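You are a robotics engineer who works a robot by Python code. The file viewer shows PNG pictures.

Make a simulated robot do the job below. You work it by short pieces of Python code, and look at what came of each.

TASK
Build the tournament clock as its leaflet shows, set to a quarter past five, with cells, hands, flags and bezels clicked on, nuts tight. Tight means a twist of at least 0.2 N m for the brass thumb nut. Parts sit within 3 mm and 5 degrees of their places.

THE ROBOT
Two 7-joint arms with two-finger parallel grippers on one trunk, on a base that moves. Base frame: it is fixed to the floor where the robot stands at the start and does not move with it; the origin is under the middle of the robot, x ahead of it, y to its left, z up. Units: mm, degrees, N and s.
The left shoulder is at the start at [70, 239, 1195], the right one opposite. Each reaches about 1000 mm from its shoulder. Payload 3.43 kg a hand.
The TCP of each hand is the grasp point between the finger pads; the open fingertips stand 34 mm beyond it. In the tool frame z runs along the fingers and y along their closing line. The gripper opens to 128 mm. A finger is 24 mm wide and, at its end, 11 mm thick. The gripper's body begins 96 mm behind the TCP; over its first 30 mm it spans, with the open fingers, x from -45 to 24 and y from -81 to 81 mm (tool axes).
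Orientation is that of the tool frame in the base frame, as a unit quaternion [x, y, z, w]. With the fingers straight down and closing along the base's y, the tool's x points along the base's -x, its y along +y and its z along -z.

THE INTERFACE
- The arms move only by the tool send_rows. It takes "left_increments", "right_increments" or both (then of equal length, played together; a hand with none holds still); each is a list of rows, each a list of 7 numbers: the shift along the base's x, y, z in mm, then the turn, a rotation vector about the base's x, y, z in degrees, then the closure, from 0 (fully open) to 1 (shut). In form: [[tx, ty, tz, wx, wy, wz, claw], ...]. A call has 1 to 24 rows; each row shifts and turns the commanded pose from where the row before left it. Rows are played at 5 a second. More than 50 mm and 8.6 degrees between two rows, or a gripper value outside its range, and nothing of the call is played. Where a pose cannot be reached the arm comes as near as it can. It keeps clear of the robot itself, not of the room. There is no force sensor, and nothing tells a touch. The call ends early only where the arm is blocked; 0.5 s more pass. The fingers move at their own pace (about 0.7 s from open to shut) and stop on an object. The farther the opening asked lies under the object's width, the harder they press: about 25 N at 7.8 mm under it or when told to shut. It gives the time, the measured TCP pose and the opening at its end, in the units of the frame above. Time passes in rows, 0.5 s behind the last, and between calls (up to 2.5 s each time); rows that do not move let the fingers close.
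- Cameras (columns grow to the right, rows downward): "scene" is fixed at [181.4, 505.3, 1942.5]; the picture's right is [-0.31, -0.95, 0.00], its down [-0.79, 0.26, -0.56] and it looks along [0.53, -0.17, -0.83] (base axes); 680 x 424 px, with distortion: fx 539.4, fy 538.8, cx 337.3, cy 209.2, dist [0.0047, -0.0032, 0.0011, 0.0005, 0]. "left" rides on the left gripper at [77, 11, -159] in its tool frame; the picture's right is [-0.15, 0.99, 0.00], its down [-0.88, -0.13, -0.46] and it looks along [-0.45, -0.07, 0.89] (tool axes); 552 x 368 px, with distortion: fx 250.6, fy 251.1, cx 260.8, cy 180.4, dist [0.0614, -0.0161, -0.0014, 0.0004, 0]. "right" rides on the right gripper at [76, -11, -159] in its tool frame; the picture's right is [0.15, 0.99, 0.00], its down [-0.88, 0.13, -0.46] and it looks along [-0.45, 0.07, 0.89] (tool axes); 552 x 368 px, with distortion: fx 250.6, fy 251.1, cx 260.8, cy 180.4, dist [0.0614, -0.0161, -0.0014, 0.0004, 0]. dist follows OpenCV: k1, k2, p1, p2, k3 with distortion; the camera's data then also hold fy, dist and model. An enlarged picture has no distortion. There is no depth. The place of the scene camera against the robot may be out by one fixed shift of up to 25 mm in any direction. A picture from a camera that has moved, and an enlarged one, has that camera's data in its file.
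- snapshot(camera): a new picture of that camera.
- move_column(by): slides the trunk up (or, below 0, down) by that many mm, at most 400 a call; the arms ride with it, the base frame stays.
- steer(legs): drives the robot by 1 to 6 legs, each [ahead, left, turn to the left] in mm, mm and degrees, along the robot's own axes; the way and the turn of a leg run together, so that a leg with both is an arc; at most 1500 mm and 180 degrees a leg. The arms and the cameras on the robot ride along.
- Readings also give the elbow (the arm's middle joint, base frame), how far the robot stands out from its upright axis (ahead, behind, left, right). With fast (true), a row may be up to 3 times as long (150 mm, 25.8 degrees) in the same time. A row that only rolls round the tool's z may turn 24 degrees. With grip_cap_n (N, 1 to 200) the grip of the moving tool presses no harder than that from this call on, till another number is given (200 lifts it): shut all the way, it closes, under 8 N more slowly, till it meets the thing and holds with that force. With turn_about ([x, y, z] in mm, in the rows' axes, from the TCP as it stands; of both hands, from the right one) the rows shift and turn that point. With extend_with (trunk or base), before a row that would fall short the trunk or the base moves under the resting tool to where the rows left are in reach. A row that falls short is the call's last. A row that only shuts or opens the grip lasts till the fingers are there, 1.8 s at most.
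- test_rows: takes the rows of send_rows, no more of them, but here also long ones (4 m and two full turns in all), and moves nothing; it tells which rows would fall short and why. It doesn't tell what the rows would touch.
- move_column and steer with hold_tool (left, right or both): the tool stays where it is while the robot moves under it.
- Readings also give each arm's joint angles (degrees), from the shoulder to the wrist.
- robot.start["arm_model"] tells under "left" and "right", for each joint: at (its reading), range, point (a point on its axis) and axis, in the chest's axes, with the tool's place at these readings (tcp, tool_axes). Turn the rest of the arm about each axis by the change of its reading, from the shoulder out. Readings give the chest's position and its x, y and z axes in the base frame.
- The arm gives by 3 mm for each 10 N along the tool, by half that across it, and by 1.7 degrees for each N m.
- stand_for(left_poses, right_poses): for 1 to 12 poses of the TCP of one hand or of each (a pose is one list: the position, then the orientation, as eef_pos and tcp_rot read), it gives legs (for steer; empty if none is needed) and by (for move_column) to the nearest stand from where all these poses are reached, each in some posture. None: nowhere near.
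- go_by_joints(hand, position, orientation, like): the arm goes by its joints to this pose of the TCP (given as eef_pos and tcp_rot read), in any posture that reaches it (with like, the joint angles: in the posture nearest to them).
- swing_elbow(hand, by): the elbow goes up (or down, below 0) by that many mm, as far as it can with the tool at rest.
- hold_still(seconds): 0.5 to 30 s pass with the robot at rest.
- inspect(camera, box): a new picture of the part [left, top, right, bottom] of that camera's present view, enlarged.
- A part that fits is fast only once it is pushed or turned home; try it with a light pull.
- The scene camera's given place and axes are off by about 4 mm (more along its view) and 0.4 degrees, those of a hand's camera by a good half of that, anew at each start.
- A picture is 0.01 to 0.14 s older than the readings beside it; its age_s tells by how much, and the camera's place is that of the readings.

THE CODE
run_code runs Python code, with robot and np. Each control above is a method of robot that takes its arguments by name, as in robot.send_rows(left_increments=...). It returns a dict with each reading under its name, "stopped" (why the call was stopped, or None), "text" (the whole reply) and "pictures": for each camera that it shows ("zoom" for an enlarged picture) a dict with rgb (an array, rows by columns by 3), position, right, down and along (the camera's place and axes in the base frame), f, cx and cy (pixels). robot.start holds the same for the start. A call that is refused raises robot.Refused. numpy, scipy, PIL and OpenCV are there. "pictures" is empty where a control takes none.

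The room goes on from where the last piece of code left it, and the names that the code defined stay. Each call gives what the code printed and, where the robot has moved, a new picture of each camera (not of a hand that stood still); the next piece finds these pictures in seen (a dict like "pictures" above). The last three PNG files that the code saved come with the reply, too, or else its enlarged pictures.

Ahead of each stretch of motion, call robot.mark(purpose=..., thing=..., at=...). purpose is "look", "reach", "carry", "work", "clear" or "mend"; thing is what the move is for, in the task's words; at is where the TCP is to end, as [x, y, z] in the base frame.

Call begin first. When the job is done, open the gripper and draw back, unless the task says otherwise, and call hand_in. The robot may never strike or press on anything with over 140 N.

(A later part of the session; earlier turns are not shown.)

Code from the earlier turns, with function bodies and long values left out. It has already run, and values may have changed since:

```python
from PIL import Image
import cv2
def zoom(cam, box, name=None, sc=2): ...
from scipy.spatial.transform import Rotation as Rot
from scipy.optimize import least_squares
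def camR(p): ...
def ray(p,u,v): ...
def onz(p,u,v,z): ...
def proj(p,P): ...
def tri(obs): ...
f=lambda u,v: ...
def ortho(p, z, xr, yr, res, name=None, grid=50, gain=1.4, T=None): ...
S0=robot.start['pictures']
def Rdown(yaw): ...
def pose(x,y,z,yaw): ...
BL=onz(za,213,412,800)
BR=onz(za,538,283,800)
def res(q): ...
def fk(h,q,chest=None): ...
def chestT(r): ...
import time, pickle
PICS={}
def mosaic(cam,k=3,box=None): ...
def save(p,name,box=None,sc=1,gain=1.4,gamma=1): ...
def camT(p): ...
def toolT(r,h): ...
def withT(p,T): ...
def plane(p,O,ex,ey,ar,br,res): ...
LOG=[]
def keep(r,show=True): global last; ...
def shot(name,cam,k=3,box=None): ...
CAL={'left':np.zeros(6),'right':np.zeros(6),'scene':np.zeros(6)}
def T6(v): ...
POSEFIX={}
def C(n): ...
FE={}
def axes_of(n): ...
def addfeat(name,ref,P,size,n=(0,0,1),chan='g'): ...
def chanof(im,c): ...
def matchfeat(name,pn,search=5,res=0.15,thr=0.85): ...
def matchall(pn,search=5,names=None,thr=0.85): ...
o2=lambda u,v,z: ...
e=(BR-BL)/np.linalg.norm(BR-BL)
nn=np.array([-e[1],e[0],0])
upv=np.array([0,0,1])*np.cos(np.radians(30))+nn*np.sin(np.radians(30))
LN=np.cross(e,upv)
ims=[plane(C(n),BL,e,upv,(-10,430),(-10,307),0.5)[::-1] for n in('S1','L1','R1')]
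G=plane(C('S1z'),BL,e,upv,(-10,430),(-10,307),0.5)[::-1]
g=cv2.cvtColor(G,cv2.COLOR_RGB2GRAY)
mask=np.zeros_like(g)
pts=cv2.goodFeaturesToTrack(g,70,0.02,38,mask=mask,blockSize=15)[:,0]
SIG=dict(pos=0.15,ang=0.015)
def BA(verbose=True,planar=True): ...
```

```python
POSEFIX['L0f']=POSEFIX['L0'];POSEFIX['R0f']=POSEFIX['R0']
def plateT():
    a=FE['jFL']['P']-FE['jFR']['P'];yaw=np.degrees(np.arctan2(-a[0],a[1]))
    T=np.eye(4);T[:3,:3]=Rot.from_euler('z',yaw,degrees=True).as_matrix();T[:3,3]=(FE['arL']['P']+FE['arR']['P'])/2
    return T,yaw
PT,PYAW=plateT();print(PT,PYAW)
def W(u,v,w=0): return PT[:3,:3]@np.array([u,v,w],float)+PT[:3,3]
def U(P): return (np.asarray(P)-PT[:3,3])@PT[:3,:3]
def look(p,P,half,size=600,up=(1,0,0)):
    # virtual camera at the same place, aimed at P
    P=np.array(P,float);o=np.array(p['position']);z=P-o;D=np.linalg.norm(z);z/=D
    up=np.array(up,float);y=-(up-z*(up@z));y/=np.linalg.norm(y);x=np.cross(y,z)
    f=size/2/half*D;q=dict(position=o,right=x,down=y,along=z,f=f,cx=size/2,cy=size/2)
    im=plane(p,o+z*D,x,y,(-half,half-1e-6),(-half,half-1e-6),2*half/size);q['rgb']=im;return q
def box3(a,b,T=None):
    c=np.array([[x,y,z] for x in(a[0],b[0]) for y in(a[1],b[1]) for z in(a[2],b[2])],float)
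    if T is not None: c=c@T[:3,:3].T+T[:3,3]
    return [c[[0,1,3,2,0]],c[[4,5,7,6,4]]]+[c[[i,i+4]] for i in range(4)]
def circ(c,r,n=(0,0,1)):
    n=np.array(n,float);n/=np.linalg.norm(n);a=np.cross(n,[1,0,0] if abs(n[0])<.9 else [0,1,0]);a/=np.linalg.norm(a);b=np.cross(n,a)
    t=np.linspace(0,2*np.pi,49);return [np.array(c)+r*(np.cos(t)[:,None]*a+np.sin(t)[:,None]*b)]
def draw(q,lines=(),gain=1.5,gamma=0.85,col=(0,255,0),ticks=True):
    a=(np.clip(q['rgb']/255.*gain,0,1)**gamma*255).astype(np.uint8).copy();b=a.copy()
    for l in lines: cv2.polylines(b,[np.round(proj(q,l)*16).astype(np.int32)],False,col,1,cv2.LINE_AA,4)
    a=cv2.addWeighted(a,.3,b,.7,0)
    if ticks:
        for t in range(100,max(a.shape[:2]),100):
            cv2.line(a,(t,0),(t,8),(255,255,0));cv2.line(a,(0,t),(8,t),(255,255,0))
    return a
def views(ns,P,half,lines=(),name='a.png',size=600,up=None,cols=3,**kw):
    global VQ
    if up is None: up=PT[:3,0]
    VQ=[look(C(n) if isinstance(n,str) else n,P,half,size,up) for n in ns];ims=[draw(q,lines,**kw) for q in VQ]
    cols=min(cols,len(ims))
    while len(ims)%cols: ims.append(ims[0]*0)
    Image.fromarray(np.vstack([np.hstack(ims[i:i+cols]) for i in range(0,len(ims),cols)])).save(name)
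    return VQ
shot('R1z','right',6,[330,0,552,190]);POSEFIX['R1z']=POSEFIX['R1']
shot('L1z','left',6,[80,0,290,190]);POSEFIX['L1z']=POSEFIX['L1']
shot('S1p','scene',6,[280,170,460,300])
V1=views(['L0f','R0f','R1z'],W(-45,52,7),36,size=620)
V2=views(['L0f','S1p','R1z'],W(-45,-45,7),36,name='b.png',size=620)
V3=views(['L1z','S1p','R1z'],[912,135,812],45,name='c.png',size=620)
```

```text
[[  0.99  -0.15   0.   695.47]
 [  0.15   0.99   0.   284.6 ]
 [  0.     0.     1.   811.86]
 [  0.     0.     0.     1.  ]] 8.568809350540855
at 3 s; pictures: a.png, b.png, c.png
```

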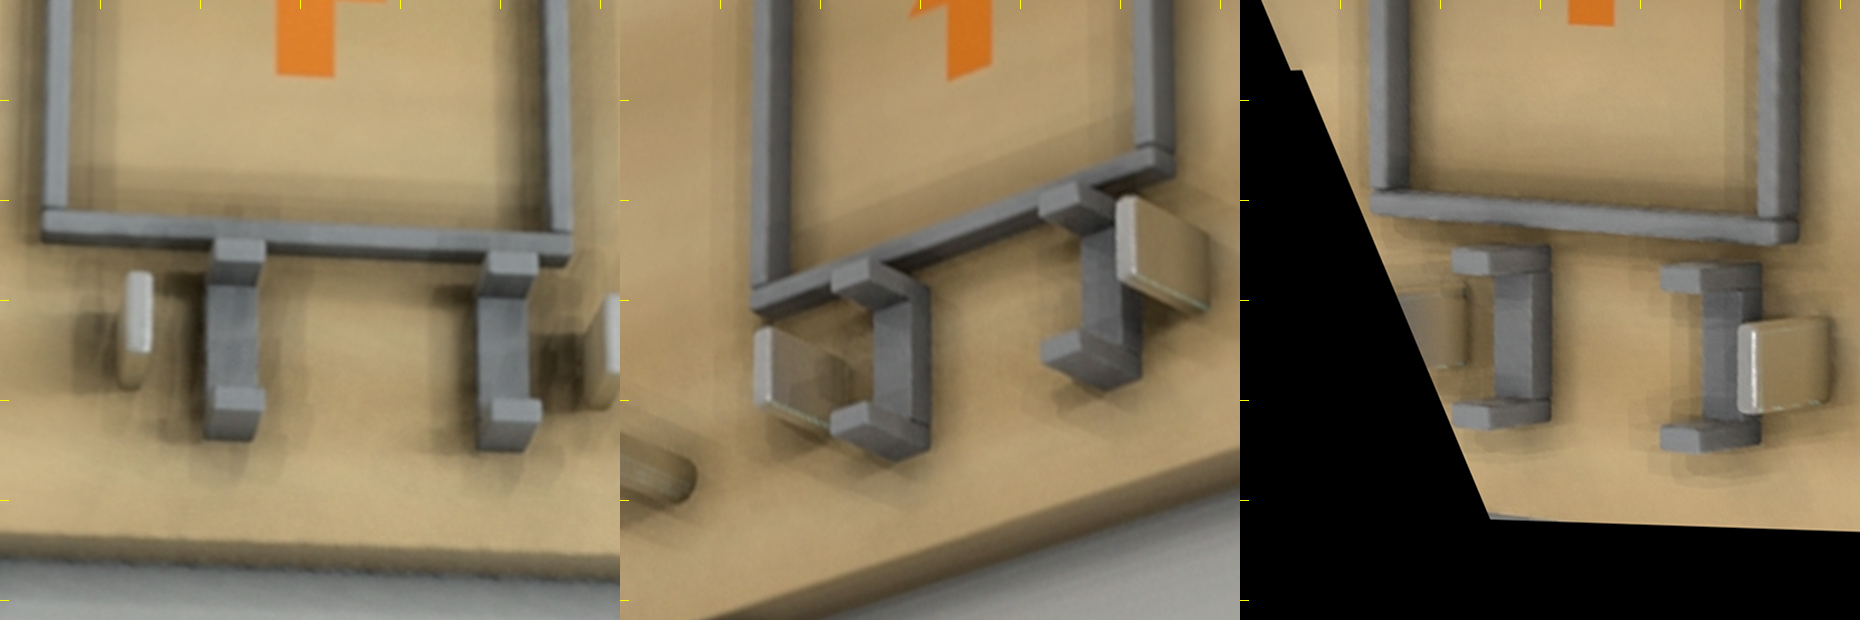

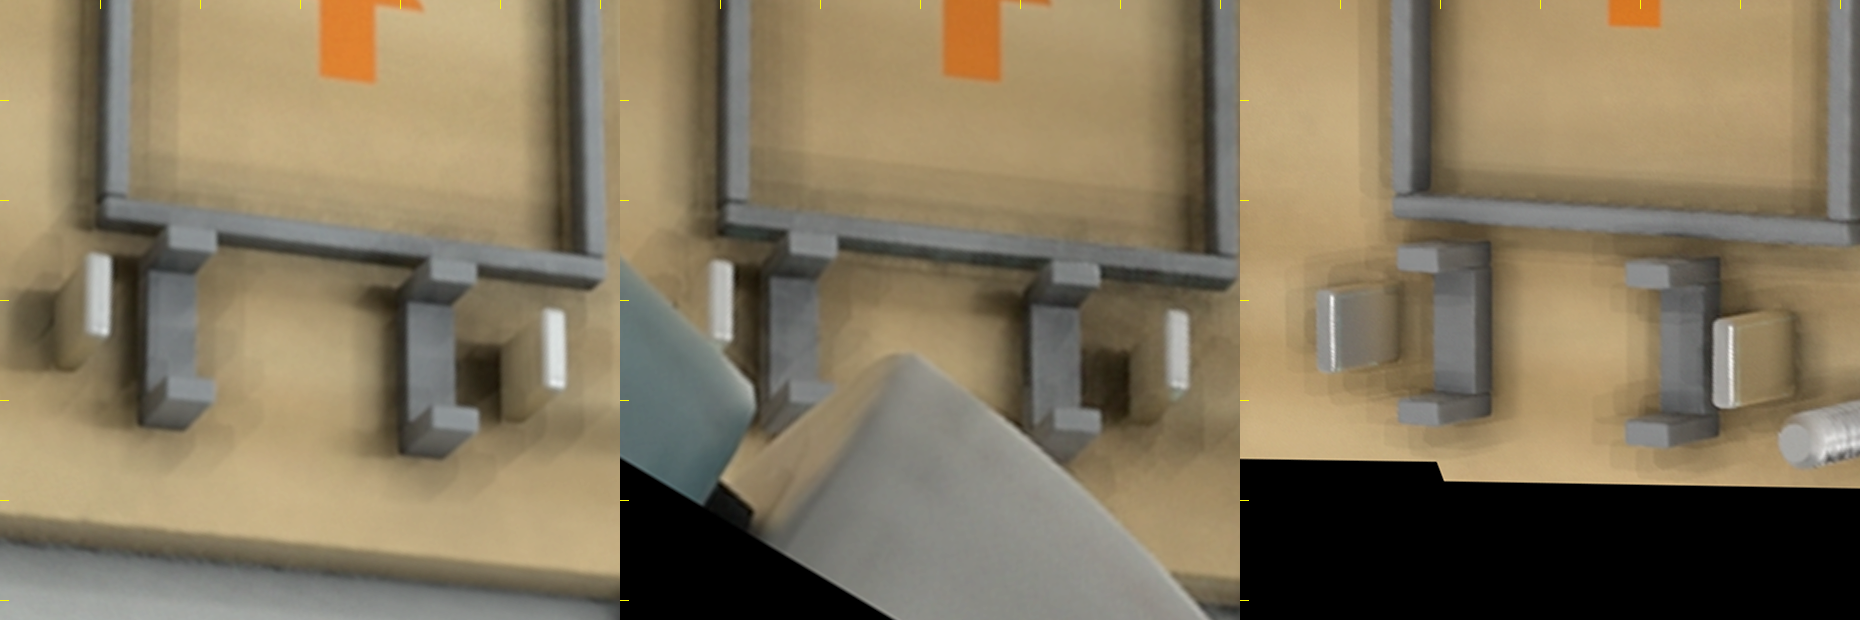

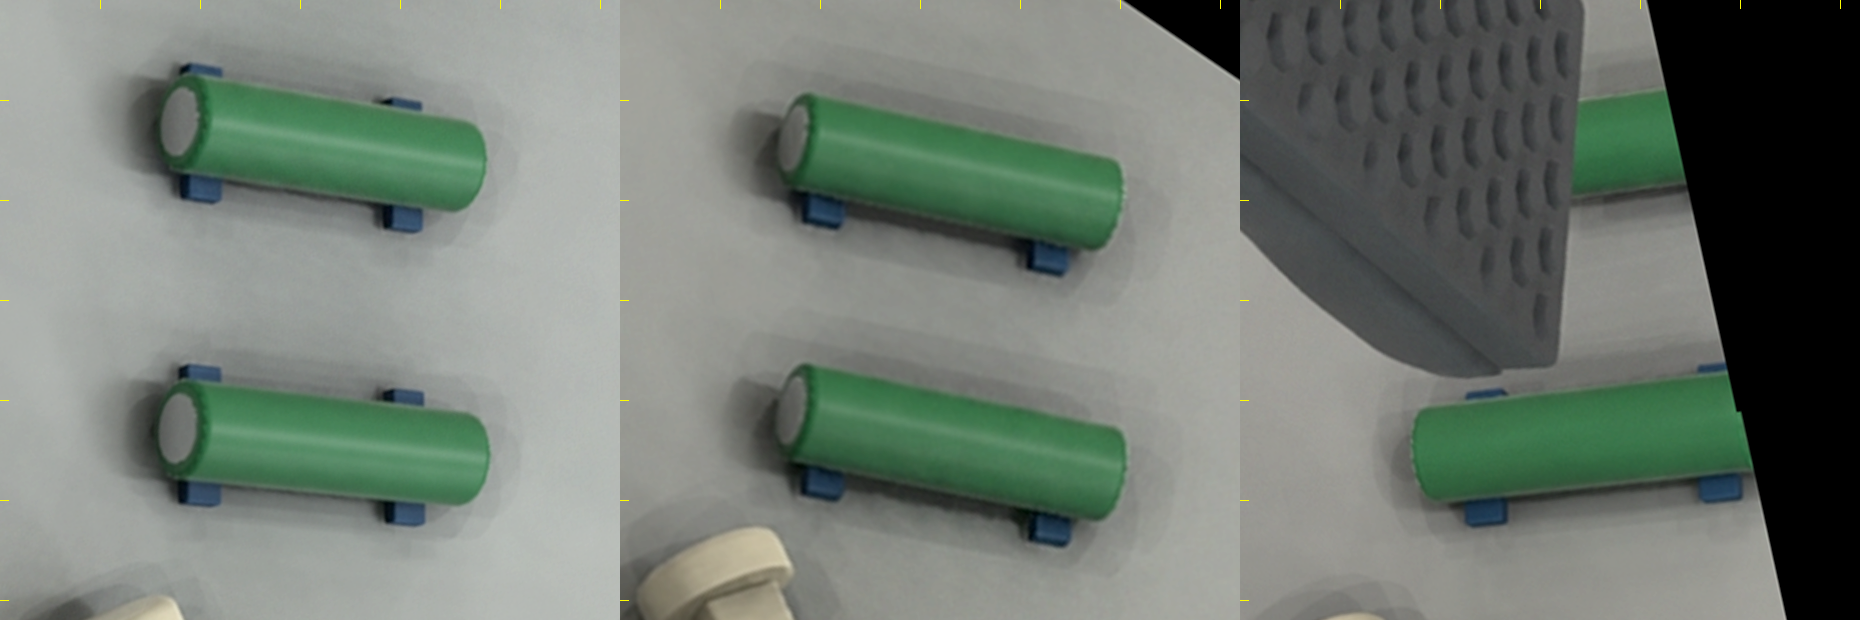

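```python
def t3(V,*uv,size=None):
    size=size or V[0]['rgb'].shape[0]
    obs=[(V[i],u%size,v%size) for i,q in enumerate(uv) if q is not None for u,v in [q]]
    X,e_=tri(obs);print('plate',U(X),'world',X,'err',np.round(e_,2));return X
for a in [((240,247),(849,273),(1470,261)),((513,261),(1057,200),(1680,279)),((240,397),(849,418),(1470,415)),((517,409),(1060,350),(1680,437)),((141,312),(764,366),None),(None,(1126,238),(1746,368))]: t3(V1,*a)
print()
for a in [((192,239),(813,241),(1420,257)),((453,270),(1076,274),(1649,273)),((190,391),None,(1420,412)),((455,420),(1077,421),(1649,432)),((99,295),(721,301),(1325,330)),((555,348),(1178,350),(1723,363))]: t3(V2,*a)
print('frame corners (outer, top)')
t3(V1,(44,210),(752,291),(1372,192));t3(V1,(573,234),(1162,143),(1783,222))
t3(V2,(104,198),(725,203),(1394,194))
print('cells')
t3(V3,(178,428),(792,412),None);t3(V3,(179,121),(793,140),None)
t3(V3,(203,490),(824,480),(1486,510));t3(V3,(407,512),(1051,527),(1720,486))
```

```text
plate [-39.37  60.62  11.48] world [647.5  338.67 823.34] err [0.09 0.12 0.17]
plate [-39.53  28.76  11.43] world [652.1  307.15 823.29] err [0.06 0.11 0.13]
plate [-57.62  60.59  11.38] world [629.47 335.93 823.24] err [0.06 0.03 0.04]
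plate [-57.7   28.76  11.18] world [634.12 304.43 823.04] err [0.18 0.3  0.21]
plate [-48.58  72.17  13.51] world [636.68 348.73 825.37] err [0.1 0.1]
plate [-48.55  17.1   13.66] world [644.91 294.27 825.52] err [0.03 0.03]

plate [-39.51 -29.41  10.94] world [660.78 249.63 822.8 ] err [0.11 0.18 0.16]
plate [-39.62 -61.37  10.99] world [665.43 218.   822.85] err [0.19 0.5  0.31]
plate [-57.84 -29.24  10.83] world [642.64 247.07 822.69] err [0.13 0.13]
plate [-57.89 -61.41  10.91] world [647.37 215.24 822.76] err [0.04 0.39 0.38]
plate [-48.83 -17.61  13.59] world [649.81 259.91 825.45] err [0.07 0.43 0.37]
plate [-48.79 -72.93  13.68] world [658.09 205.21 825.53] err [0.13 0.42 0.29]
frame corners (outer, top)
plate [-32.92  82.89   4.39] world [650.56 361.66 816.25] err [0.13 0.22 0.17]
plate [-32.74  19.86   3.82] world [660.14 299.36 815.68] err [0.27 0.32 0.36]
plate [-33.12 -20.8    4.07] world [665.81 259.09 815.93] err [0.09 0.31 0.24]
cells
plate [ 173.28 -160.68   -4.59] world [890.76 151.53 807.27] err [0.09 0.09]
plate [ 218.32 -160.53   -4.66] world [935.27 158.39 807.2 ] err [0.09 0.09]
plate [ 165.29 -167.18   -8.16] world [883.82 143.91 803.7 ] err [0.12 0.04 0.08]
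plate [ 165.09 -202.99   -8.19] world [888.97 108.47 803.67] err [0.03 0.07 0.09]
at 3 s; pictures: none, as the robot has not moved
```

```python
def mk(pos,r,d,a):
    T=np.eye(4);R=np.stack([r,d,a],1);u,s,vt=np.linalg.svd(R);T[:3,:3]=u@vt;T[:3,3]=pos;return T
MN={'left':mk([76.5,11.2,-159],[-0.1478,0.989,0],[-0.880,-0.1315,-0.456],[-0.451,-0.0674,0.890]),
    'right':mk([76.5,-11.2,-159],[0.1478,0.989,0],[-0.880,0.1315,-0.456],[-0.451,0.0674,0.890])}
def TP(n,M=None):
    p=PICS[n] if isinstance(n,str) else n
    return withT(p,(MN[p['cam']]@T6(CAL[p['cam']])) if M is None else M)
def fing(w):
    L=[]
    for s in(-1,1): L+=[np.array([[12,s*w/2,-60],[12,s*w/2,34],[-12,s*w/2,34],[-12,s*w/2,-60]],float)]
    return L
ims=[]
for n in('L0f','R0f'):
    for s in(-1,1): ims.append(draw(look(TP(n),[0,s*64,28],16,470,up=(1,0,0)),fing(128),gain=2.2))
Image.fromarray(np.hstack(ims)).save('a.png')
ims=[]
for n in('L0','R0'):
    ims.append(draw(dict(rgb=plane(TP(n),[24,0,0],[0,1,0],[0,0,1],(-90,90),(-135,-85),0.1)),gain=2.2))
Image.fromarray(np.vstack(ims)).save('b.png')
```

```text
at 3 s; pictures: a.png, b.png
```

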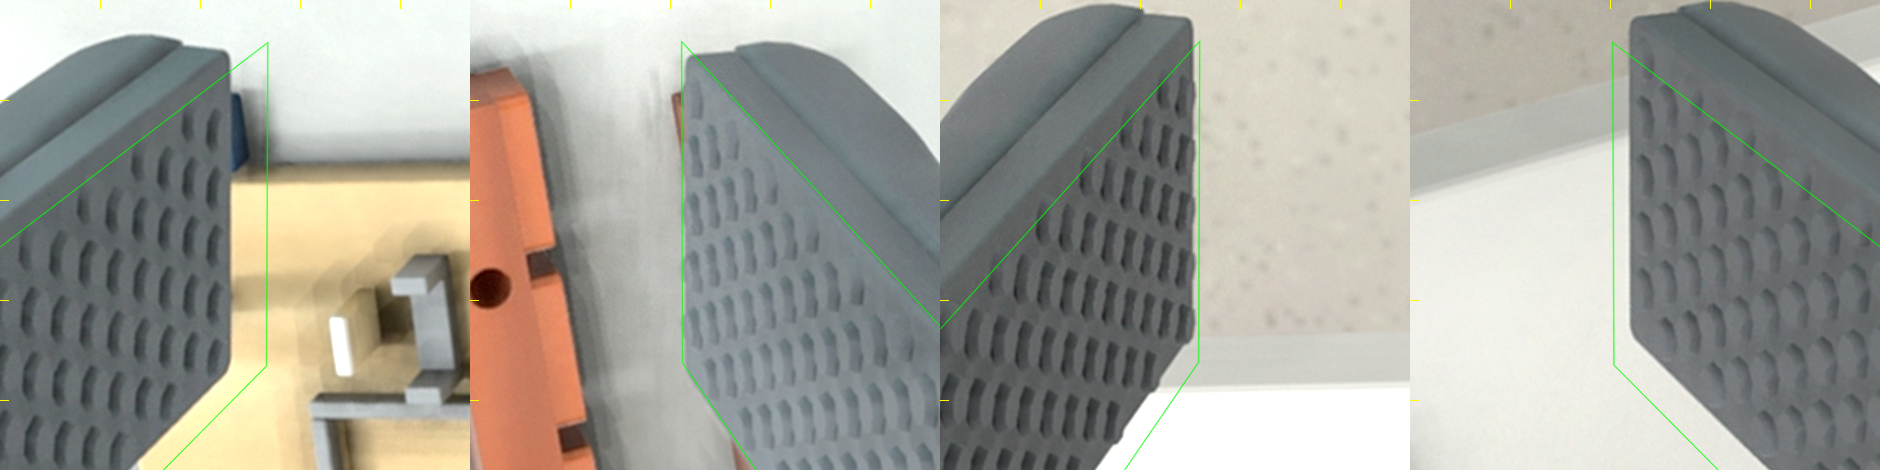

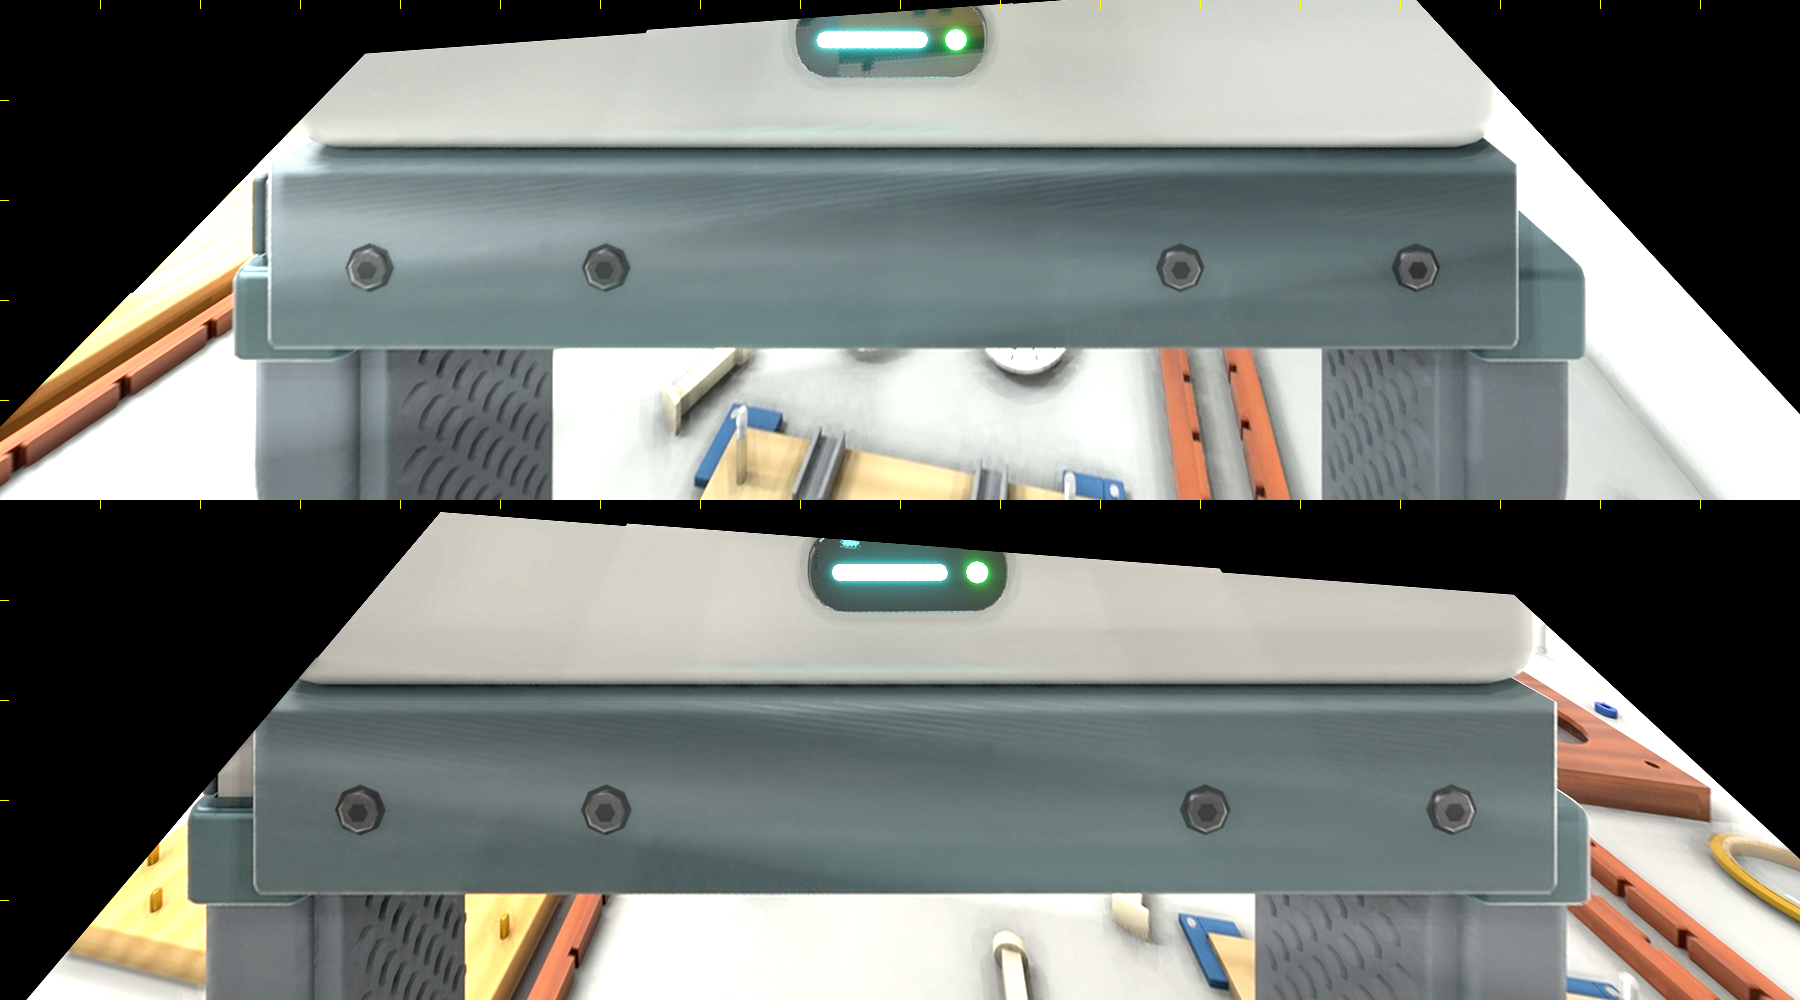

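```python
GO=[] # (cam, key, camera-frame direction)
def cdir(q,u,v,M): 
    o,d=ray(q,u,v);d=M[:3,:3].T@d;return d[:2]/d[2]
for n,s,top,bot in(('L0f',-1,(231,51),(231,375)),('L0f',1,(216,56),(215,368)),('R0f',-1,(253,18),(252,340)),('R0f',1,(220,17),(220,334))):
    h=PICS[n]['cam'];M=MN[h]@T6(CAL[h]);q=look(TP(n),[0,s*64,28],16,470)
    GO+=[(h,('tip',s,1),cdir(q,*top,M)),(h,('tip',s,-1),cdir(q,*bot,M))]
for h,us,v,ed in(('left',(370,606,1180,1416),268,(553,1322)),('right',(360,606,1205,1451),310,(463,1256))):
    M=MN[h]@T6(CAL[h]);Mi=np.linalg.inv(M)
    for i,u in enumerate(us):
        c=Mi@[24,-90+u*.1,-135+v*.1,1];GO.append((h,('scr',i),c[:2]/c[2]))
    for s,u in zip((-1,1),ed):
        c=Mi@[24,-90+u*.1,-92,1];GO.append((h,('edge',s),c[:2]/c[2]))
def gres(x):
    M={'left':MN['left']@T6(x[:6]),'right':MN['right']@T6(x[6:12])};hg,hw,xs,y1,y2,zs=x[12:];out=[]
    for h,k,uv in GO:
        o=M[h][:3,3];d=M[h][:3,:3]@[uv[0],uv[1],1];d/=np.linalg.norm(d)
        if k[0]=='tip': out+=list(np.cross(np.array([k[2]*hw,k[1]*hg,34])-o,d)/0.1)
        if k[0]=='scr': out+=list(np.cross(np.array([xs,[-y2,-y1,y1,y2][k[1]],zs])-o,d)/0.05)
        if k[0]=='edge':
            n=np.cross(d,[0,0,1]);n/=np.linalg.norm(n);out.append((np.array([-hw,k[1]*hg,0])-o)@n/0.15)
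    out+=[(hg-64.5)/0.4,(hw-12)/0.2]
    for i,h in enumerate(('left','right')): out+=list(x[6*i:6*i+3]/2)+list((x[6*i+3:6*i+6]-CAL[h][3:])/0.1)
    return np.array(out)
r=least_squares(gres,np.r_[np.zeros(12),64.5,12,24,29,53,-106])
np.set_printoptions(precision=3);print(r.x,r.cost);print(np.sqrt(np.diag(np.linalg.inv(r.jac.T@r.jac))))
MT={'left':MN['left']@T6(r.x[:6]),'right':MN['right']@T6(r.x[6:12])};print(MT['left'][:3,3],MT['right'][:3,3]);print(CAL)
np.set_printoptions(precision=2)
```

```text
[   0.434   -0.127    0.439   -0.128   -0.095    0.045   -0.156    1.243    2.088    0.105   -0.039    0.      64.86    11.802   22.799   29.424   53.609
 -104.949] 21.044738576714668
[0.175 0.223 0.917 0.059 0.047 0.027 0.17  0.222 0.91  0.058 0.047 0.027 0.287 0.062 0.479 0.287 0.519 0.77 ]
[  76.35    11.616 -158.551] [  74.441  -11.05  -157.709]
{'left': array([-0.531,  0.963, -1.153, -0.144, -0.104,  0.007]), 'right': array([ 0.425, -0.747,  1.229, -0.03 , -0.011, -0.048]), 'scene': array([-10.984,   9.155,  -1.607,  -0.055,   0.15 ,  -0.277])}
at 3 s; pictures: none, as the robot has not moved
```

```python
R0_=Rot.from_quat([0,1,0,0])
def v2R(v): return Rot.from_rotvec(np.radians([v[4],v[5],0]))*Rot.from_euler('z',v[3],degrees=True)*R0_
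def v2T(v):
    T=np.eye(4);T[:3,:3]=v2R(v).as_matrix();T[:3,3]=v[:3];return T
YAW={'left':4.,'right':4.};OPEN={'left':128.,'right':128.};NOW={};MNS={'left':[],'right':[]}
def T2v(T,near):
    z=-T[:3,2];ax=np.cross([0,0,1],z);s=np.linalg.norm(ax);rv=ax/s*np.arctan2(s,z[2]) if s>1e-9 else np.zeros(3)
    Rz=(Rot.from_rotvec(-rv)*Rot.from_matrix(T[:3,:3])*R0_.inv()).as_matrix();y=np.degrees(np.arctan2(Rz[1,0],Rz[0,0]))
    y=near+(y-near+180)%360-180
    return np.r_[T[:3,3],y,np.degrees(rv[:2])]
def tool_of(p):
    h=p['cam'];return camT(p)@np.linalg.inv(MT[h])
def where(h,settle=0):
    if settle: time.sleep(settle)
    p=robot.snapshot(camera=h)['pictures'][h];p['cam']=h;NOW[h]=p
    v=T2v(camT(p)@T6(CAL[h])@np.linalg.inv(MT[h]),YAW[h]);YAW[h]=v[3];return v
def dense(wps,rad):
    wps=[np.array(w,float) for w in wps];pts=[wps[0]]
    for i in range(1,len(wps)-1):
        a,b,c=wps[i-1:i+2];la=np.linalg.norm((b-a)[:3])+1e-6;lc=np.linalg.norm((c-b)[:3])+1e-6
        r=rad[i-1] if np.ndim(rad) else rad
        p=b+(a-b)*min(r/la,.5 if i>1 else .8);q=b+(c-b)*min(r/lc,.5 if i<len(wps)-2 else .8)
        pts+=list(np.linspace(pts[-1],p,40)[1:]);t=np.linspace(0,1,30)[1:,None];pts+=list((1-t)**2*p+2*t*(1-t)*b+t*t*q)
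    pts+=list(np.linspace(pts[-1],wps[-1],40)[1:]);return np.array(pts)
def timed(P,vmax,wmax,n=None,ramp=2.0):
    d=np.diff(P,axis=0);c=np.maximum(np.maximum(np.linalg.norm(d[:,:3],axis=1)/vmax,np.linalg.norm(d[:,3:6],axis=1)/wmax),1e-7);s=np.r_[0,np.cumsum(c)];L=s[-1]
    if n is None: n=max(int(np.ceil(L+min(ramp,2*np.sqrt(L)))),1)
    t=(np.arange(n)+.5);rp=min(max(n-L,1e-3),n/2);w=np.minimum(1,np.minimum(t,n-t)/rp);ss=np.r_[0,np.cumsum(w)]/w.sum()*L
    return np.stack([np.interp(ss,s,P[:,k]) for k in range(P.shape[1])],1)
def torows(Q):
    rows=[]
    for a,b in zip(Q[:-1],Q[1:]):
        rows.append([float(x) for x in np.r_[b[:3]-a[:3],np.degrees((v2R(b)*v2R(a).inv()).as_rotvec()),np.clip(1-b[6]/128,0,1)]])
    return rows
def full(w,prev):
    w=list(w);w=w+[0,0][:6-len(w)] if len(w)<6 else w
    return np.array(w+[prev[6]] if len(w)==6 else w,float)
def wp(P,yaw,op=None,tilt=(0,0)): return [*P[:3],yaw,*tilt]+([] if op is None else [op])
def plan(h,wps,v0=None,vmax=44,wmax=7.8,rad=40,n=None):
    v0=where(h) if v0 is None else v0;L=[np.r_[v0[:6],OPEN[h]]]
    for w in wps: L.append(full(w,L[-1]))
    return timed(dense(L,rad),vmax,wmax,n)
def status(h):
    v=where(h,0.6);print(h,'at',v,'plate',U(v[:3]),'open',last[h+'_gripper_width'],'elbow',last[h+'_elbow'],'q',last[h+'_joint angles']);return v
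def play(h,rows,**kw):
    for i in range(0,len(rows),24):
        r=keep(robot.send_rows(**{h+'_increments':rows[i:i+24]},**kw),False)
        OPEN[h]=128*(1-rows[min(i+23,len(rows)-1)][6])
        if r['stopped']: print(r['text']);break
    return r
def go(h,wps,test=True,cap=None,v0=None,**kw):
    Q=plan(h,wps,v0=v0,**kw);rows=torows(Q)
    if test:
        tr=torows(Q[np.unique(np.linspace(0,len(Q)-1,min(len(Q),25)).round().astype(int))])
        t=robot.test_rows(**{h+'_increments':tr})['text']
        if 'every row is in reach' not in t: print('NOT MOVED:',t);return None
    r=play(h,rows,**({} if cap is None else dict(grip_cap_n=cap)));YAW[h]=Q[-1,3]
    v=status(h);print(len(rows),'rows; miss',v-Q[-1,:6]);
    MNS[h].append(np.linalg.inv(toolT(last,h))@camT(NOW[h]))
    return v
print(where('right'),where('left'))
CY=PYAW-90
robot.mark(purpose="reach",thing="cell",at=list(W(173.3,-185.5,25)))
go('right',[wp(W(173.3,-185.5,75),CY,34)])
```

```text
[ 839.21  -44.47 1118.91    4.11   -0.12    0.09] [ 839.13  403.09 1096.96    4.24   -0.15    0.2 ]
right at [893.59 128.3  886.28 -81.75   0.02  -0.14] plate [ 172.62 -184.07   74.43] open 34.5 elbow [829.4, -175.7, 1271.5] q [102.5, 2.5, -118.6, 89.9, -76.2, 62.5, -13.2]
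13 rows; miss [-0.88  1.31 -0.57 -0.32  0.02 -0.14]
at 7 s; pictures: scene, right
```

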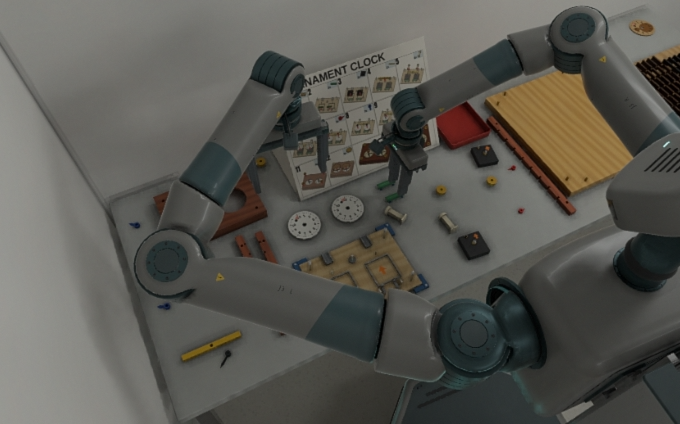

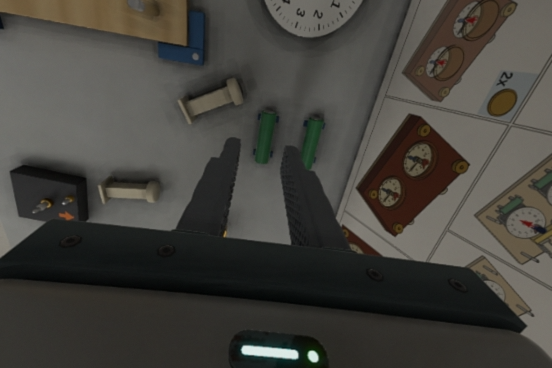

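```python
shot('R2','right',3,[0,0,552,250]);print(matchall('R2',5));d=BA();PT,PYAW=plateT()
for a,b in(('L0f','L0'),('R0f','R0'),('R1z','R1'),('L1z','L1')): POSEFIX[b]=POSEFIX[b];POSEFIX[a]=POSEFIX[b]
print(where('right'))
shot('R2z','right',6,[210,95,335,185]);POSEFIX['R2z']=POSEFIX['R2']
def cellm(c,yaw=None,r=7.25,L=50.5):
    yaw=PYAW if yaw is None else yaw;a=np.array([-np.sin(np.radians(yaw)),np.cos(np.radians(yaw)),0])
    return circ(c+a*L/2,r,a)+circ(c-a*L/2,r,a)+circ(c+a*L/2,5,a)+circ(c-a*L/2,5,a)
V=views(['R2z','L1z','S1p','R1z'],W(195,-185,-4),45,cellm(W(173.3,-185.5,-4.6))+cellm(W(218.3,-185.5,-4.6)),size=700,cols=2)
ims=[draw(look(TP('R2z'),[0,s*17,28],16,470,up=(1,0,0)) if False else look(withT(PICS['R2z'],MT['right']),[0,s*17,28],16,470),fing(34.5+1.7),gain=2.2) for s in(-1,1)]
Image.fromarray(np.hstack(ims)).save('b.png')
```

```text
11
left [-0.185  3.155  0.141 -0.14  -0.099 -0.036] +- [0.72  1.061 1.446 0.087 0.07  0.048]
right [-0.633  2.061  2.219  0.009 -0.016 -0.099] +- [0.495 0.842 1.45  0.058 0.052 0.046]
scene [-11.963   6.722  -1.542  -0.079   0.152  -0.322] +- [2.291 2.395 1.763 0.095 0.095 0.049]
L0 5 rms 0.13 [-0.008 -0.014 -0.014  0.001 -0.003  0.002] []
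L1 40 rms 0.05 [ 0.007  0.028  0.015 -0.002  0.002 -0.002] []
R0 4 rms 0.18 [-0.009 -0.124 -0.018  0.011  0.001 -0.006] []
R1 42 rms 0.08 [ 0.018  0.04   0.2   -0.004 -0.005  0.013] []
R2 11 rms 0.14 [-0.013  0.089 -0.155 -0.006  0.004 -0.006] []
S1 25 rms 0.09  []
S1z 27 rms 0.10  []
arL [690.36 335.87 811.19]; arR [705.85 233.05 811.18]; jFL [783.5  423.45 808.72]; jFR [820.88 176.93 808.72]; jNL [602.72 395.71 808.72]; jNR [634.97 154.11 808.  ]; dA1 [905.65 366.45 813.68]; dB2 [906.51 232.13 813.73]; mA [719.92 -13.94 818.74]; mB [ 963.45 -168.07  819.18]; cost 13.929975763773896
[893.38 125.27 886.62 -81.7    0.05  -0.1 ]
at 7 s; pictures: a.png, b.png
```

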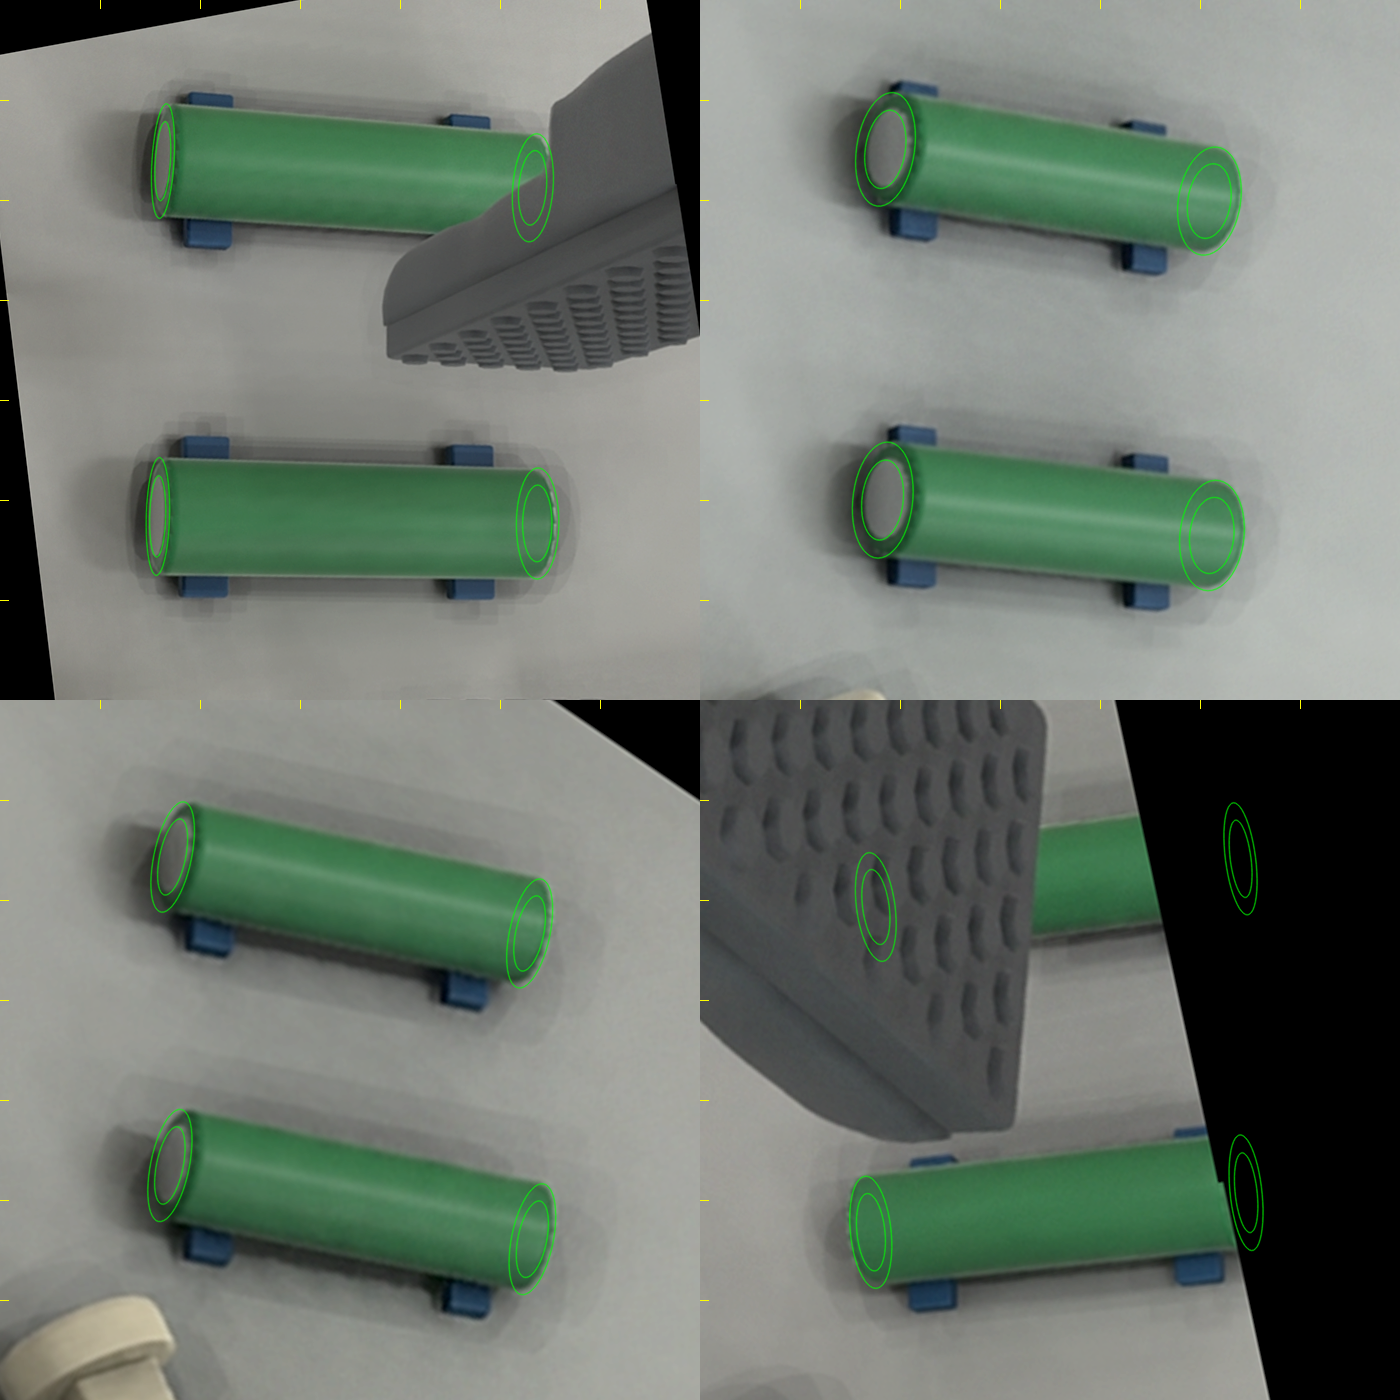

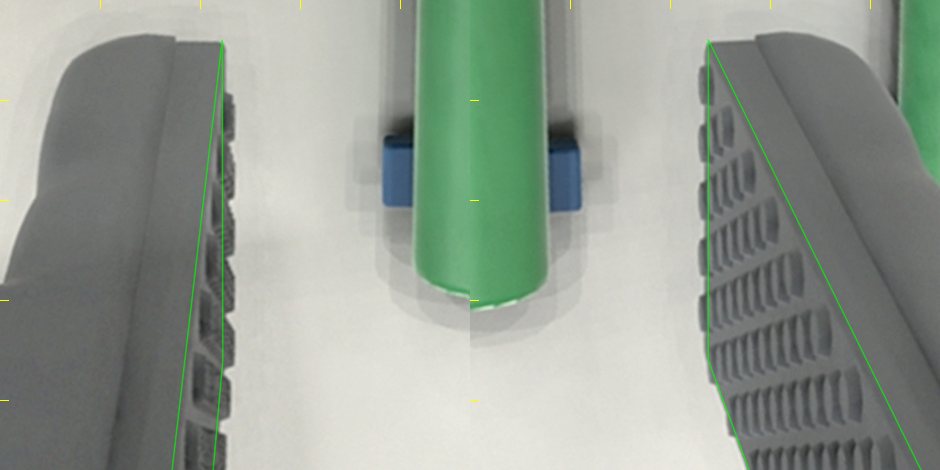

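```python
v=go('right',[wp(W(173.3,-185.35,25.9),CY,30)],vmax=25)
def zat(name,h,P,half,k=6):
    p=NOW[h] if h!='scene' else S0['scene'];uv=proj(withT(p,camT(p)@T6(CAL[h])),P);D=(np.array(P)-p['position'])@p['along'];hp=half/D*p['f']*1.15
    W_,H_=(680,424) if h=='scene' else (552,368);hw=max(hp,W_/k/2);hh=max(hp,H_/k/2)
    x0=np.clip(uv[0]-hw,0,max(0,W_-2*hw));y0=np.clip(uv[1]-hh,0,max(0,H_-2*hh))
    return shot(name,h,k,[x0,y0,min(W_,x0+2*hw),min(H_,y0+2*hh)])
zat('t','right',W(173.3,-185.35,-4),32)
def tl(lines,T): return [l@T[:3,:3].T+T[:3,3] for l in lines]
V=views(['t'],W(173.3,-185.35,-4),32,cellm(W(173.3,-185.35,-4.6),L=50.2)+tl(fing(32),v2T(v)),size=800)
```

```text
right at [898.79 126.68 838.22 -81.09  -0.25   0.14] plate [ 174.76 -186.08   27.03] open 30.5 elbow [830.3, -165.6, 1236.5] q [97.7, 1.1, -120.6, 86.4, -79.2, 60.4, -14.3]
4 rows; miss [ 1.56 -0.5   1.13  0.34 -0.25  0.14]
at 8 s; pictures: scene, right, a.png
```

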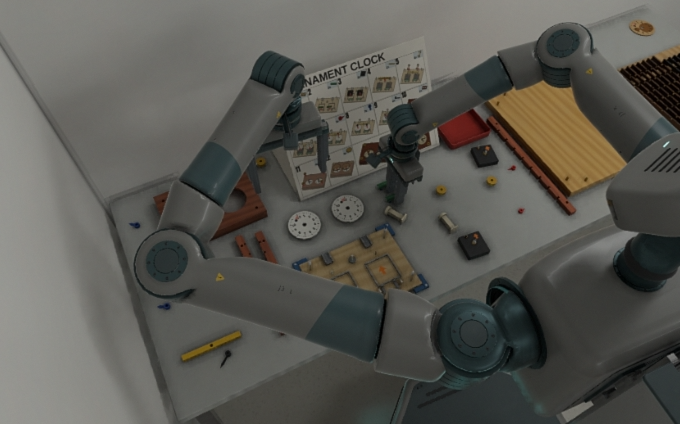

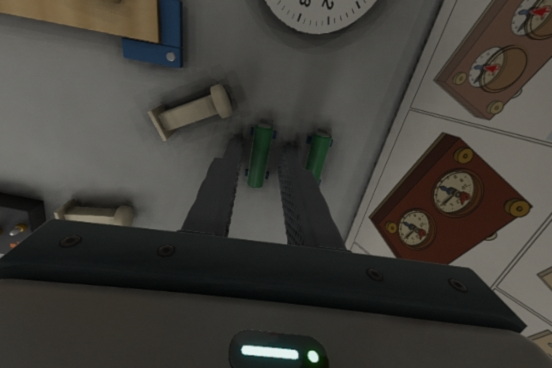

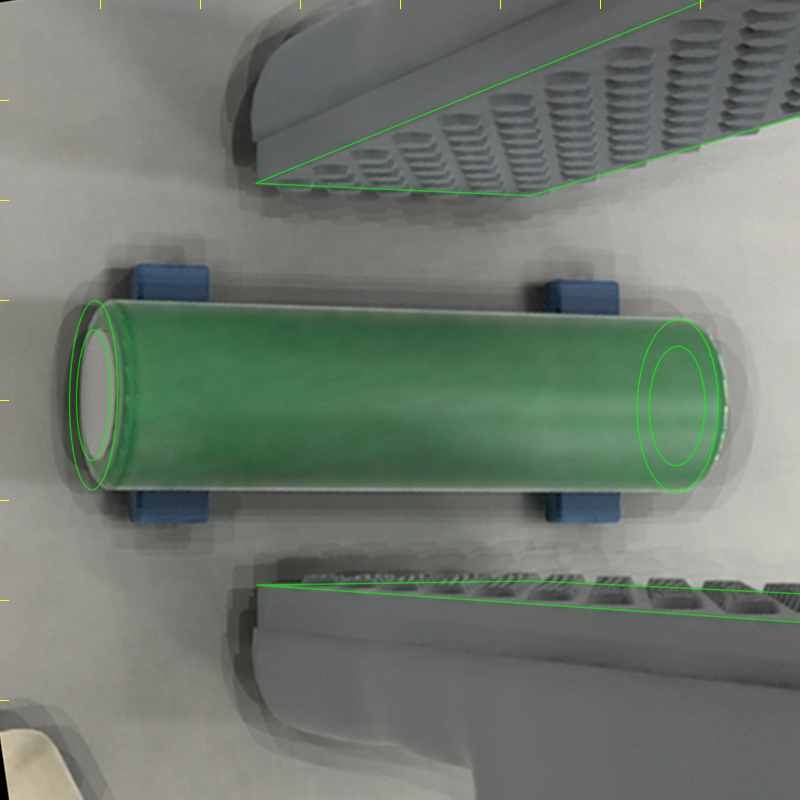

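```python
v=go('right',[wp(W(173.3,-185.7,25.9),CY,20)],n=2)
print(last['right_eef_pos'],last['chest position'],last['robot x, y, heading'])
print([ (l['chest position'],l['trunk travel left (down, up)']) for l in LOG])
```

```text
right at [896.55 126.63 836.46 -81.74   0.22  -0.  ] plate [ 172.54 -185.8    25.28] open 20.4 elbow [833.3, -167.7, 1238.9] q [98.4, 1.0, -121.7, 87.1, -78.7, 59.0, -13.5]
2 rows; miss [-0.73 -0.21 -0.62 -0.3   0.22 -0.  ]
[895.3, 127.3, 833.2] [325.0, 20.5, 1193.5] [319.8, 17.6, 4.2]
[([326.1, 19.6, 1194.7], [-675.0, 265.0]), ([325.1, 20.7, 1194.8], [-675.0, 265.0]), ([325.2, 20.8, 1194.8], [-675.0, 265.0]), ([325.0, 20.5, 1193.5], [-675.0, 265.0])]
at 9 s; pictures: scene, right
```

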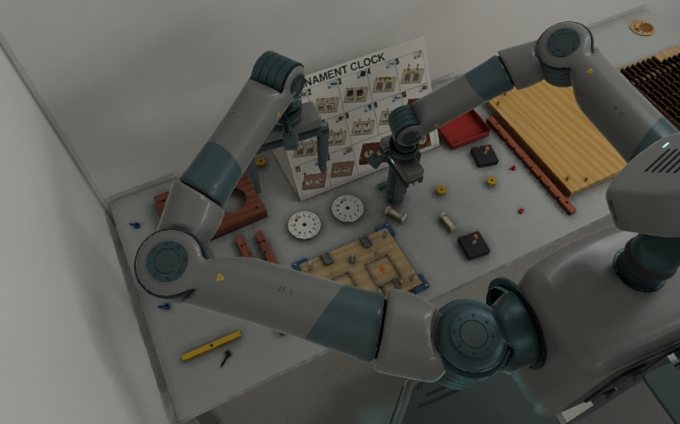

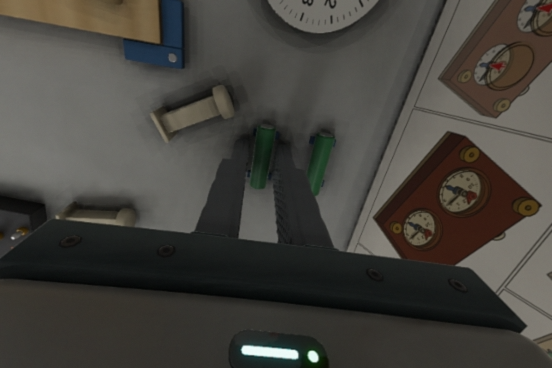

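```python
shot('R3','right',3,[0,0,552,250]);print(matchall('R3',4))
SIG=dict(pos=0.7,ang=0.2);d=BA()
SIG=dict(pos=0.06,ang=0.006);d=BA()
for h in MNS:
    for m in MNS[h]: print(h,m[:3,3],np.degrees(Rot.from_matrix(MN[h][:3,:3].T@m[:3,:3]).as_rotvec()))
```

```text
5
left [ 0.189  2.356 -0.327 -0.158 -0.048 -0.005] +- [1.292 1.476 1.518 0.157 0.142 0.151]
right [-0.568  0.971  1.991 -0.113  0.003 -0.094] +- [0.853 1.175 1.476 0.12  0.122 0.137]
scene [-10.966   8.868  -2.149   0.008   0.084  -0.279] +- [2.978 3.157 2.994 0.131 0.13  0.112]
L0 5 rms 0.07 [ 0.063  0.048  0.077 -0.03  -0.022  0.005] []
L1 40 rms 0.04 [-0.04   0.203 -0.117 -0.068 -0.009 -0.008] []
R0 4 rms 0.09 [-0.113 -0.116 -0.154  0.057  0.026 -0.005] []
R1 42 rms 0.04 [ 0.303  0.099  0.3   -0.012  0.014  0.024] []
R2 11 rms 0.05 [-0.165  0.128 -0.89  -0.06   0.006  0.002] []
R3 5 rms 0.03 [-0.089  0.005  1.029 -0.056 -0.045 -0.082] []
S1 25 rms 0.09  []
S1z 27 rms 0.06  []
arL [690.2  336.69 811.03]; arR [705.71 233.71 811.03]; jFL [783.38 424.2  808.86]; jFR [820.7  177.57 808.86]; jNL [602.32 396.48 808.86]; jNR [634.97 154.11 808.  ]; dA1 [905.54 367.16 814.05]; dB2 [906.36 232.79 814.01]; mA [719.79 -13.35 818.37]; mB [ 963.22 -167.31  819.41]; cost 7.639586825493988
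left [-1.109  3.094 -0.106 -0.207 -0.025 -0.018] +- [0.638 1.017 1.483 0.082 0.065 0.036]
right [-0.87   2.116  2.852 -0.032  0.051 -0.085] +- [0.454 0.807 1.494 0.053 0.049 0.035]
scene [-10.5     7.338   0.353  -0.026   0.098  -0.293] +- [2.21  2.292 1.68  0.09  0.092 0.04 ]
L0 5 rms 0.18 [ 0.016  0.019  0.007 -0.002  0.001 -0.   ] []
L1 40 rms 0.06 [-0.017 -0.017 -0.007  0.001 -0.002  0.   ] []
R0 4 rms 0.25 [-0.009 -0.022  0.     0.002 -0.001 -0.002] []
R1 42 rms 0.08 [ 0.011  0.016  0.013 -0.001 -0.     0.002] []
R2 11 rms 0.32 [ 0.104  0.057 -0.981 -0.001  0.005  0.002] []
R3 5 rms 0.34 [-0.112 -0.049  0.247  0.001 -0.004 -0.003] []
S1 25 rms 0.08  []
S1z 27 rms 0.14  []
arL [690.71 335.7  811.9 ]; arR [706.24 232.92 811.89]; jFL [783.71 423.08 809.63]; jFR [821.09 177.03 809.61]; jNL [603.03 395.37 809.62]; jNR [634.97 154.11 808.  ]; dA1 [905.66 366.14 814.72]; dB2 [906.57 232.01 814.64]; mA [720.38 -13.69 819.22]; mB [ 963.44 -167.31  819.92]; cost 61.49348064296353
right [  77.26   -9.43 -158.66] [ 0.09 -0.17  0.08]
right [  76.54   -9.82 -160.81] [ 0.06 -0.11 -0.11]
right [  76.36   -9.74 -162.09] [ 0.15 -0.    0.12]
at 9 s; pictures: 255_zoom.png, 256_zoom.png, 257_zoom.png
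```

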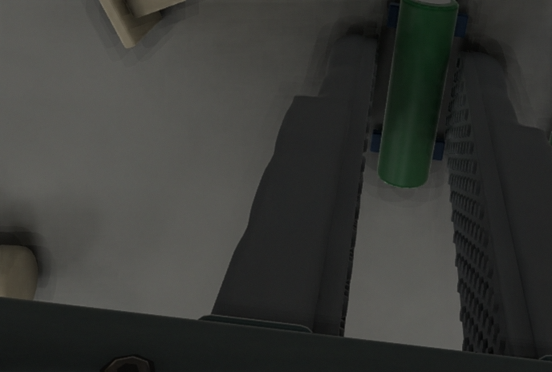

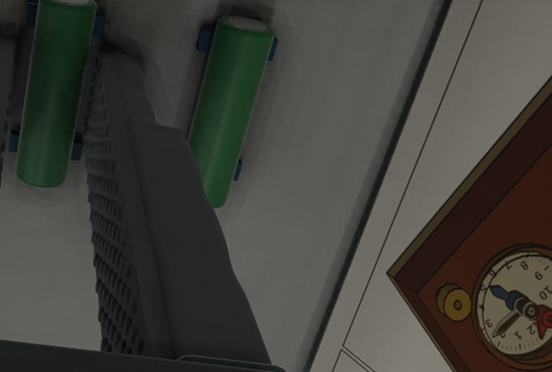

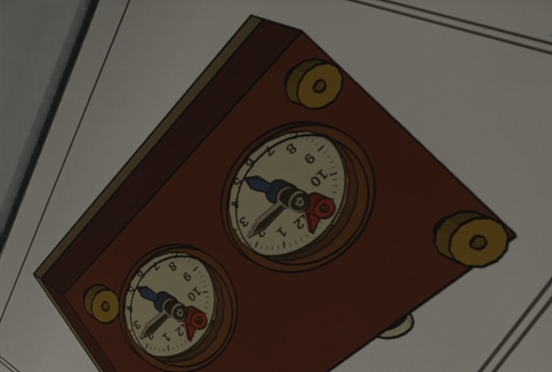

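```python
SIG=dict(pos=0.7,ang=0.1);d=BA(False)
def refit_leaflet():
    P=np.array([F['P'] for k,F in FE.items() if k[:2]=='lf' and len(F['obs'])>=2]);c=P.mean(0);n=np.linalg.svd(P-c)[2][2];n*=np.sign(n[2]);print('leaflet',c,n,np.std((P-c)@n))
    for k,F in FE.items():
        if k[:2]=='lf':
            F['n']=n
            if len(F['obs'])<2:
                o,d_=ray(C(F['ref']),*F['obs'][F['ref']]);F['P']=o+d_*((c-o)@n)/(d_@n)
    return c,n
LC,LN=refit_leaflet()
g=cv2.cvtColor(G,cv2.COLOR_RGB2GRAY);mask=np.zeros_like(g);mask[430:600,215:835]=255;mask[430:600,35:130]=255
pts=cv2.goodFeaturesToTrack(g,45,0.02,22,mask=mask,blockSize=9)[:,0]
for i,(u,v_) in enumerate(pts): addfeat('lfb%d'%i,'S1z',BL+e*(u*.5-10)+upv*(306.5-v_*.5),6,LN)
LC,LN=refit_leaflet()
for n in('L1','R1','R2','R3'): print(n,matchall(n,2.5))
d=BA()
def toolv(n):
    h=PICS[n]['cam'];return T2v(camT(C(n))@np.linalg.inv(MT[h]),YAW[h])
print(toolv('R2'),toolv('R3'),toolv('R3')-toolv('R2'))
```

```text
leaflet [1030.92  120.65  869.71] [-0.85 -0.13  0.5 ] 0.25804429474390417
leaflet [1030.92  120.65  869.71] [-0.85 -0.13  0.5 ] 0.25804429474390417
L1 45
R1 74
R2 32
R3 20
left [ 0.144  2.398 -0.234 -0.213 -0.029  0.   ] +- [1.188 1.377 1.49  0.115 0.097 0.118]
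right [-0.15   1.053  1.934 -0.122 -0.011 -0.123] +- [0.766 1.061 1.452 0.074 0.081 0.111]
scene [-9.647  9.443 -2.318  0.042  0.016 -0.264] +- [2.399 2.418 2.702 0.095 0.098 0.099]
L0 5 rms 0.09 [-0.     0.024  0.206  0.004 -0.004  0.018] []
L1 68 rms 0.05 [ 0.018  0.231 -0.235 -0.036 -0.001 -0.018] []
R0 4 rms 0.10 [-0.037 -0.256 -0.094  0.044  0.011  0.038] []
R1 76 rms 0.05 [ 0.258  0.18   0.296 -0.024  0.003  0.045] []
R2 32 rms 0.07 [-0.064  0.275 -0.954 -0.001 -0.001 -0.031] []
R3 20 rms 0.03 [-0.173 -0.072  0.987 -0.037 -0.015 -0.074] []
S1 25 rms 0.11  []
S1z 71 rms 0.05  []
arL [690.49 336.86 811.04]; arR [705.98 233.89 811.03]; jFL [783.65 424.36 808.89]; jFR [820.99 177.71 808.88]; jNL [602.6  396.63 808.88]; jNR [634.97 154.11 808.  ]; dA1 [905.82 367.36 814.09]; dB2 [906.64 232.97 814.08]; mA [719.98 -13.03 818.19]; mB [ 963.74 -167.24  819.04]; cost 11.936496369277691
[893.53 126.21 887.57 -81.65  -0.08  -0.12] [896.76 126.88 835.57 -81.65   0.04   0.  ] [  3.22   0.67 -52.     0.     0.13   0.12]
at 9 s; pictures: none, as the robot has not moved
```

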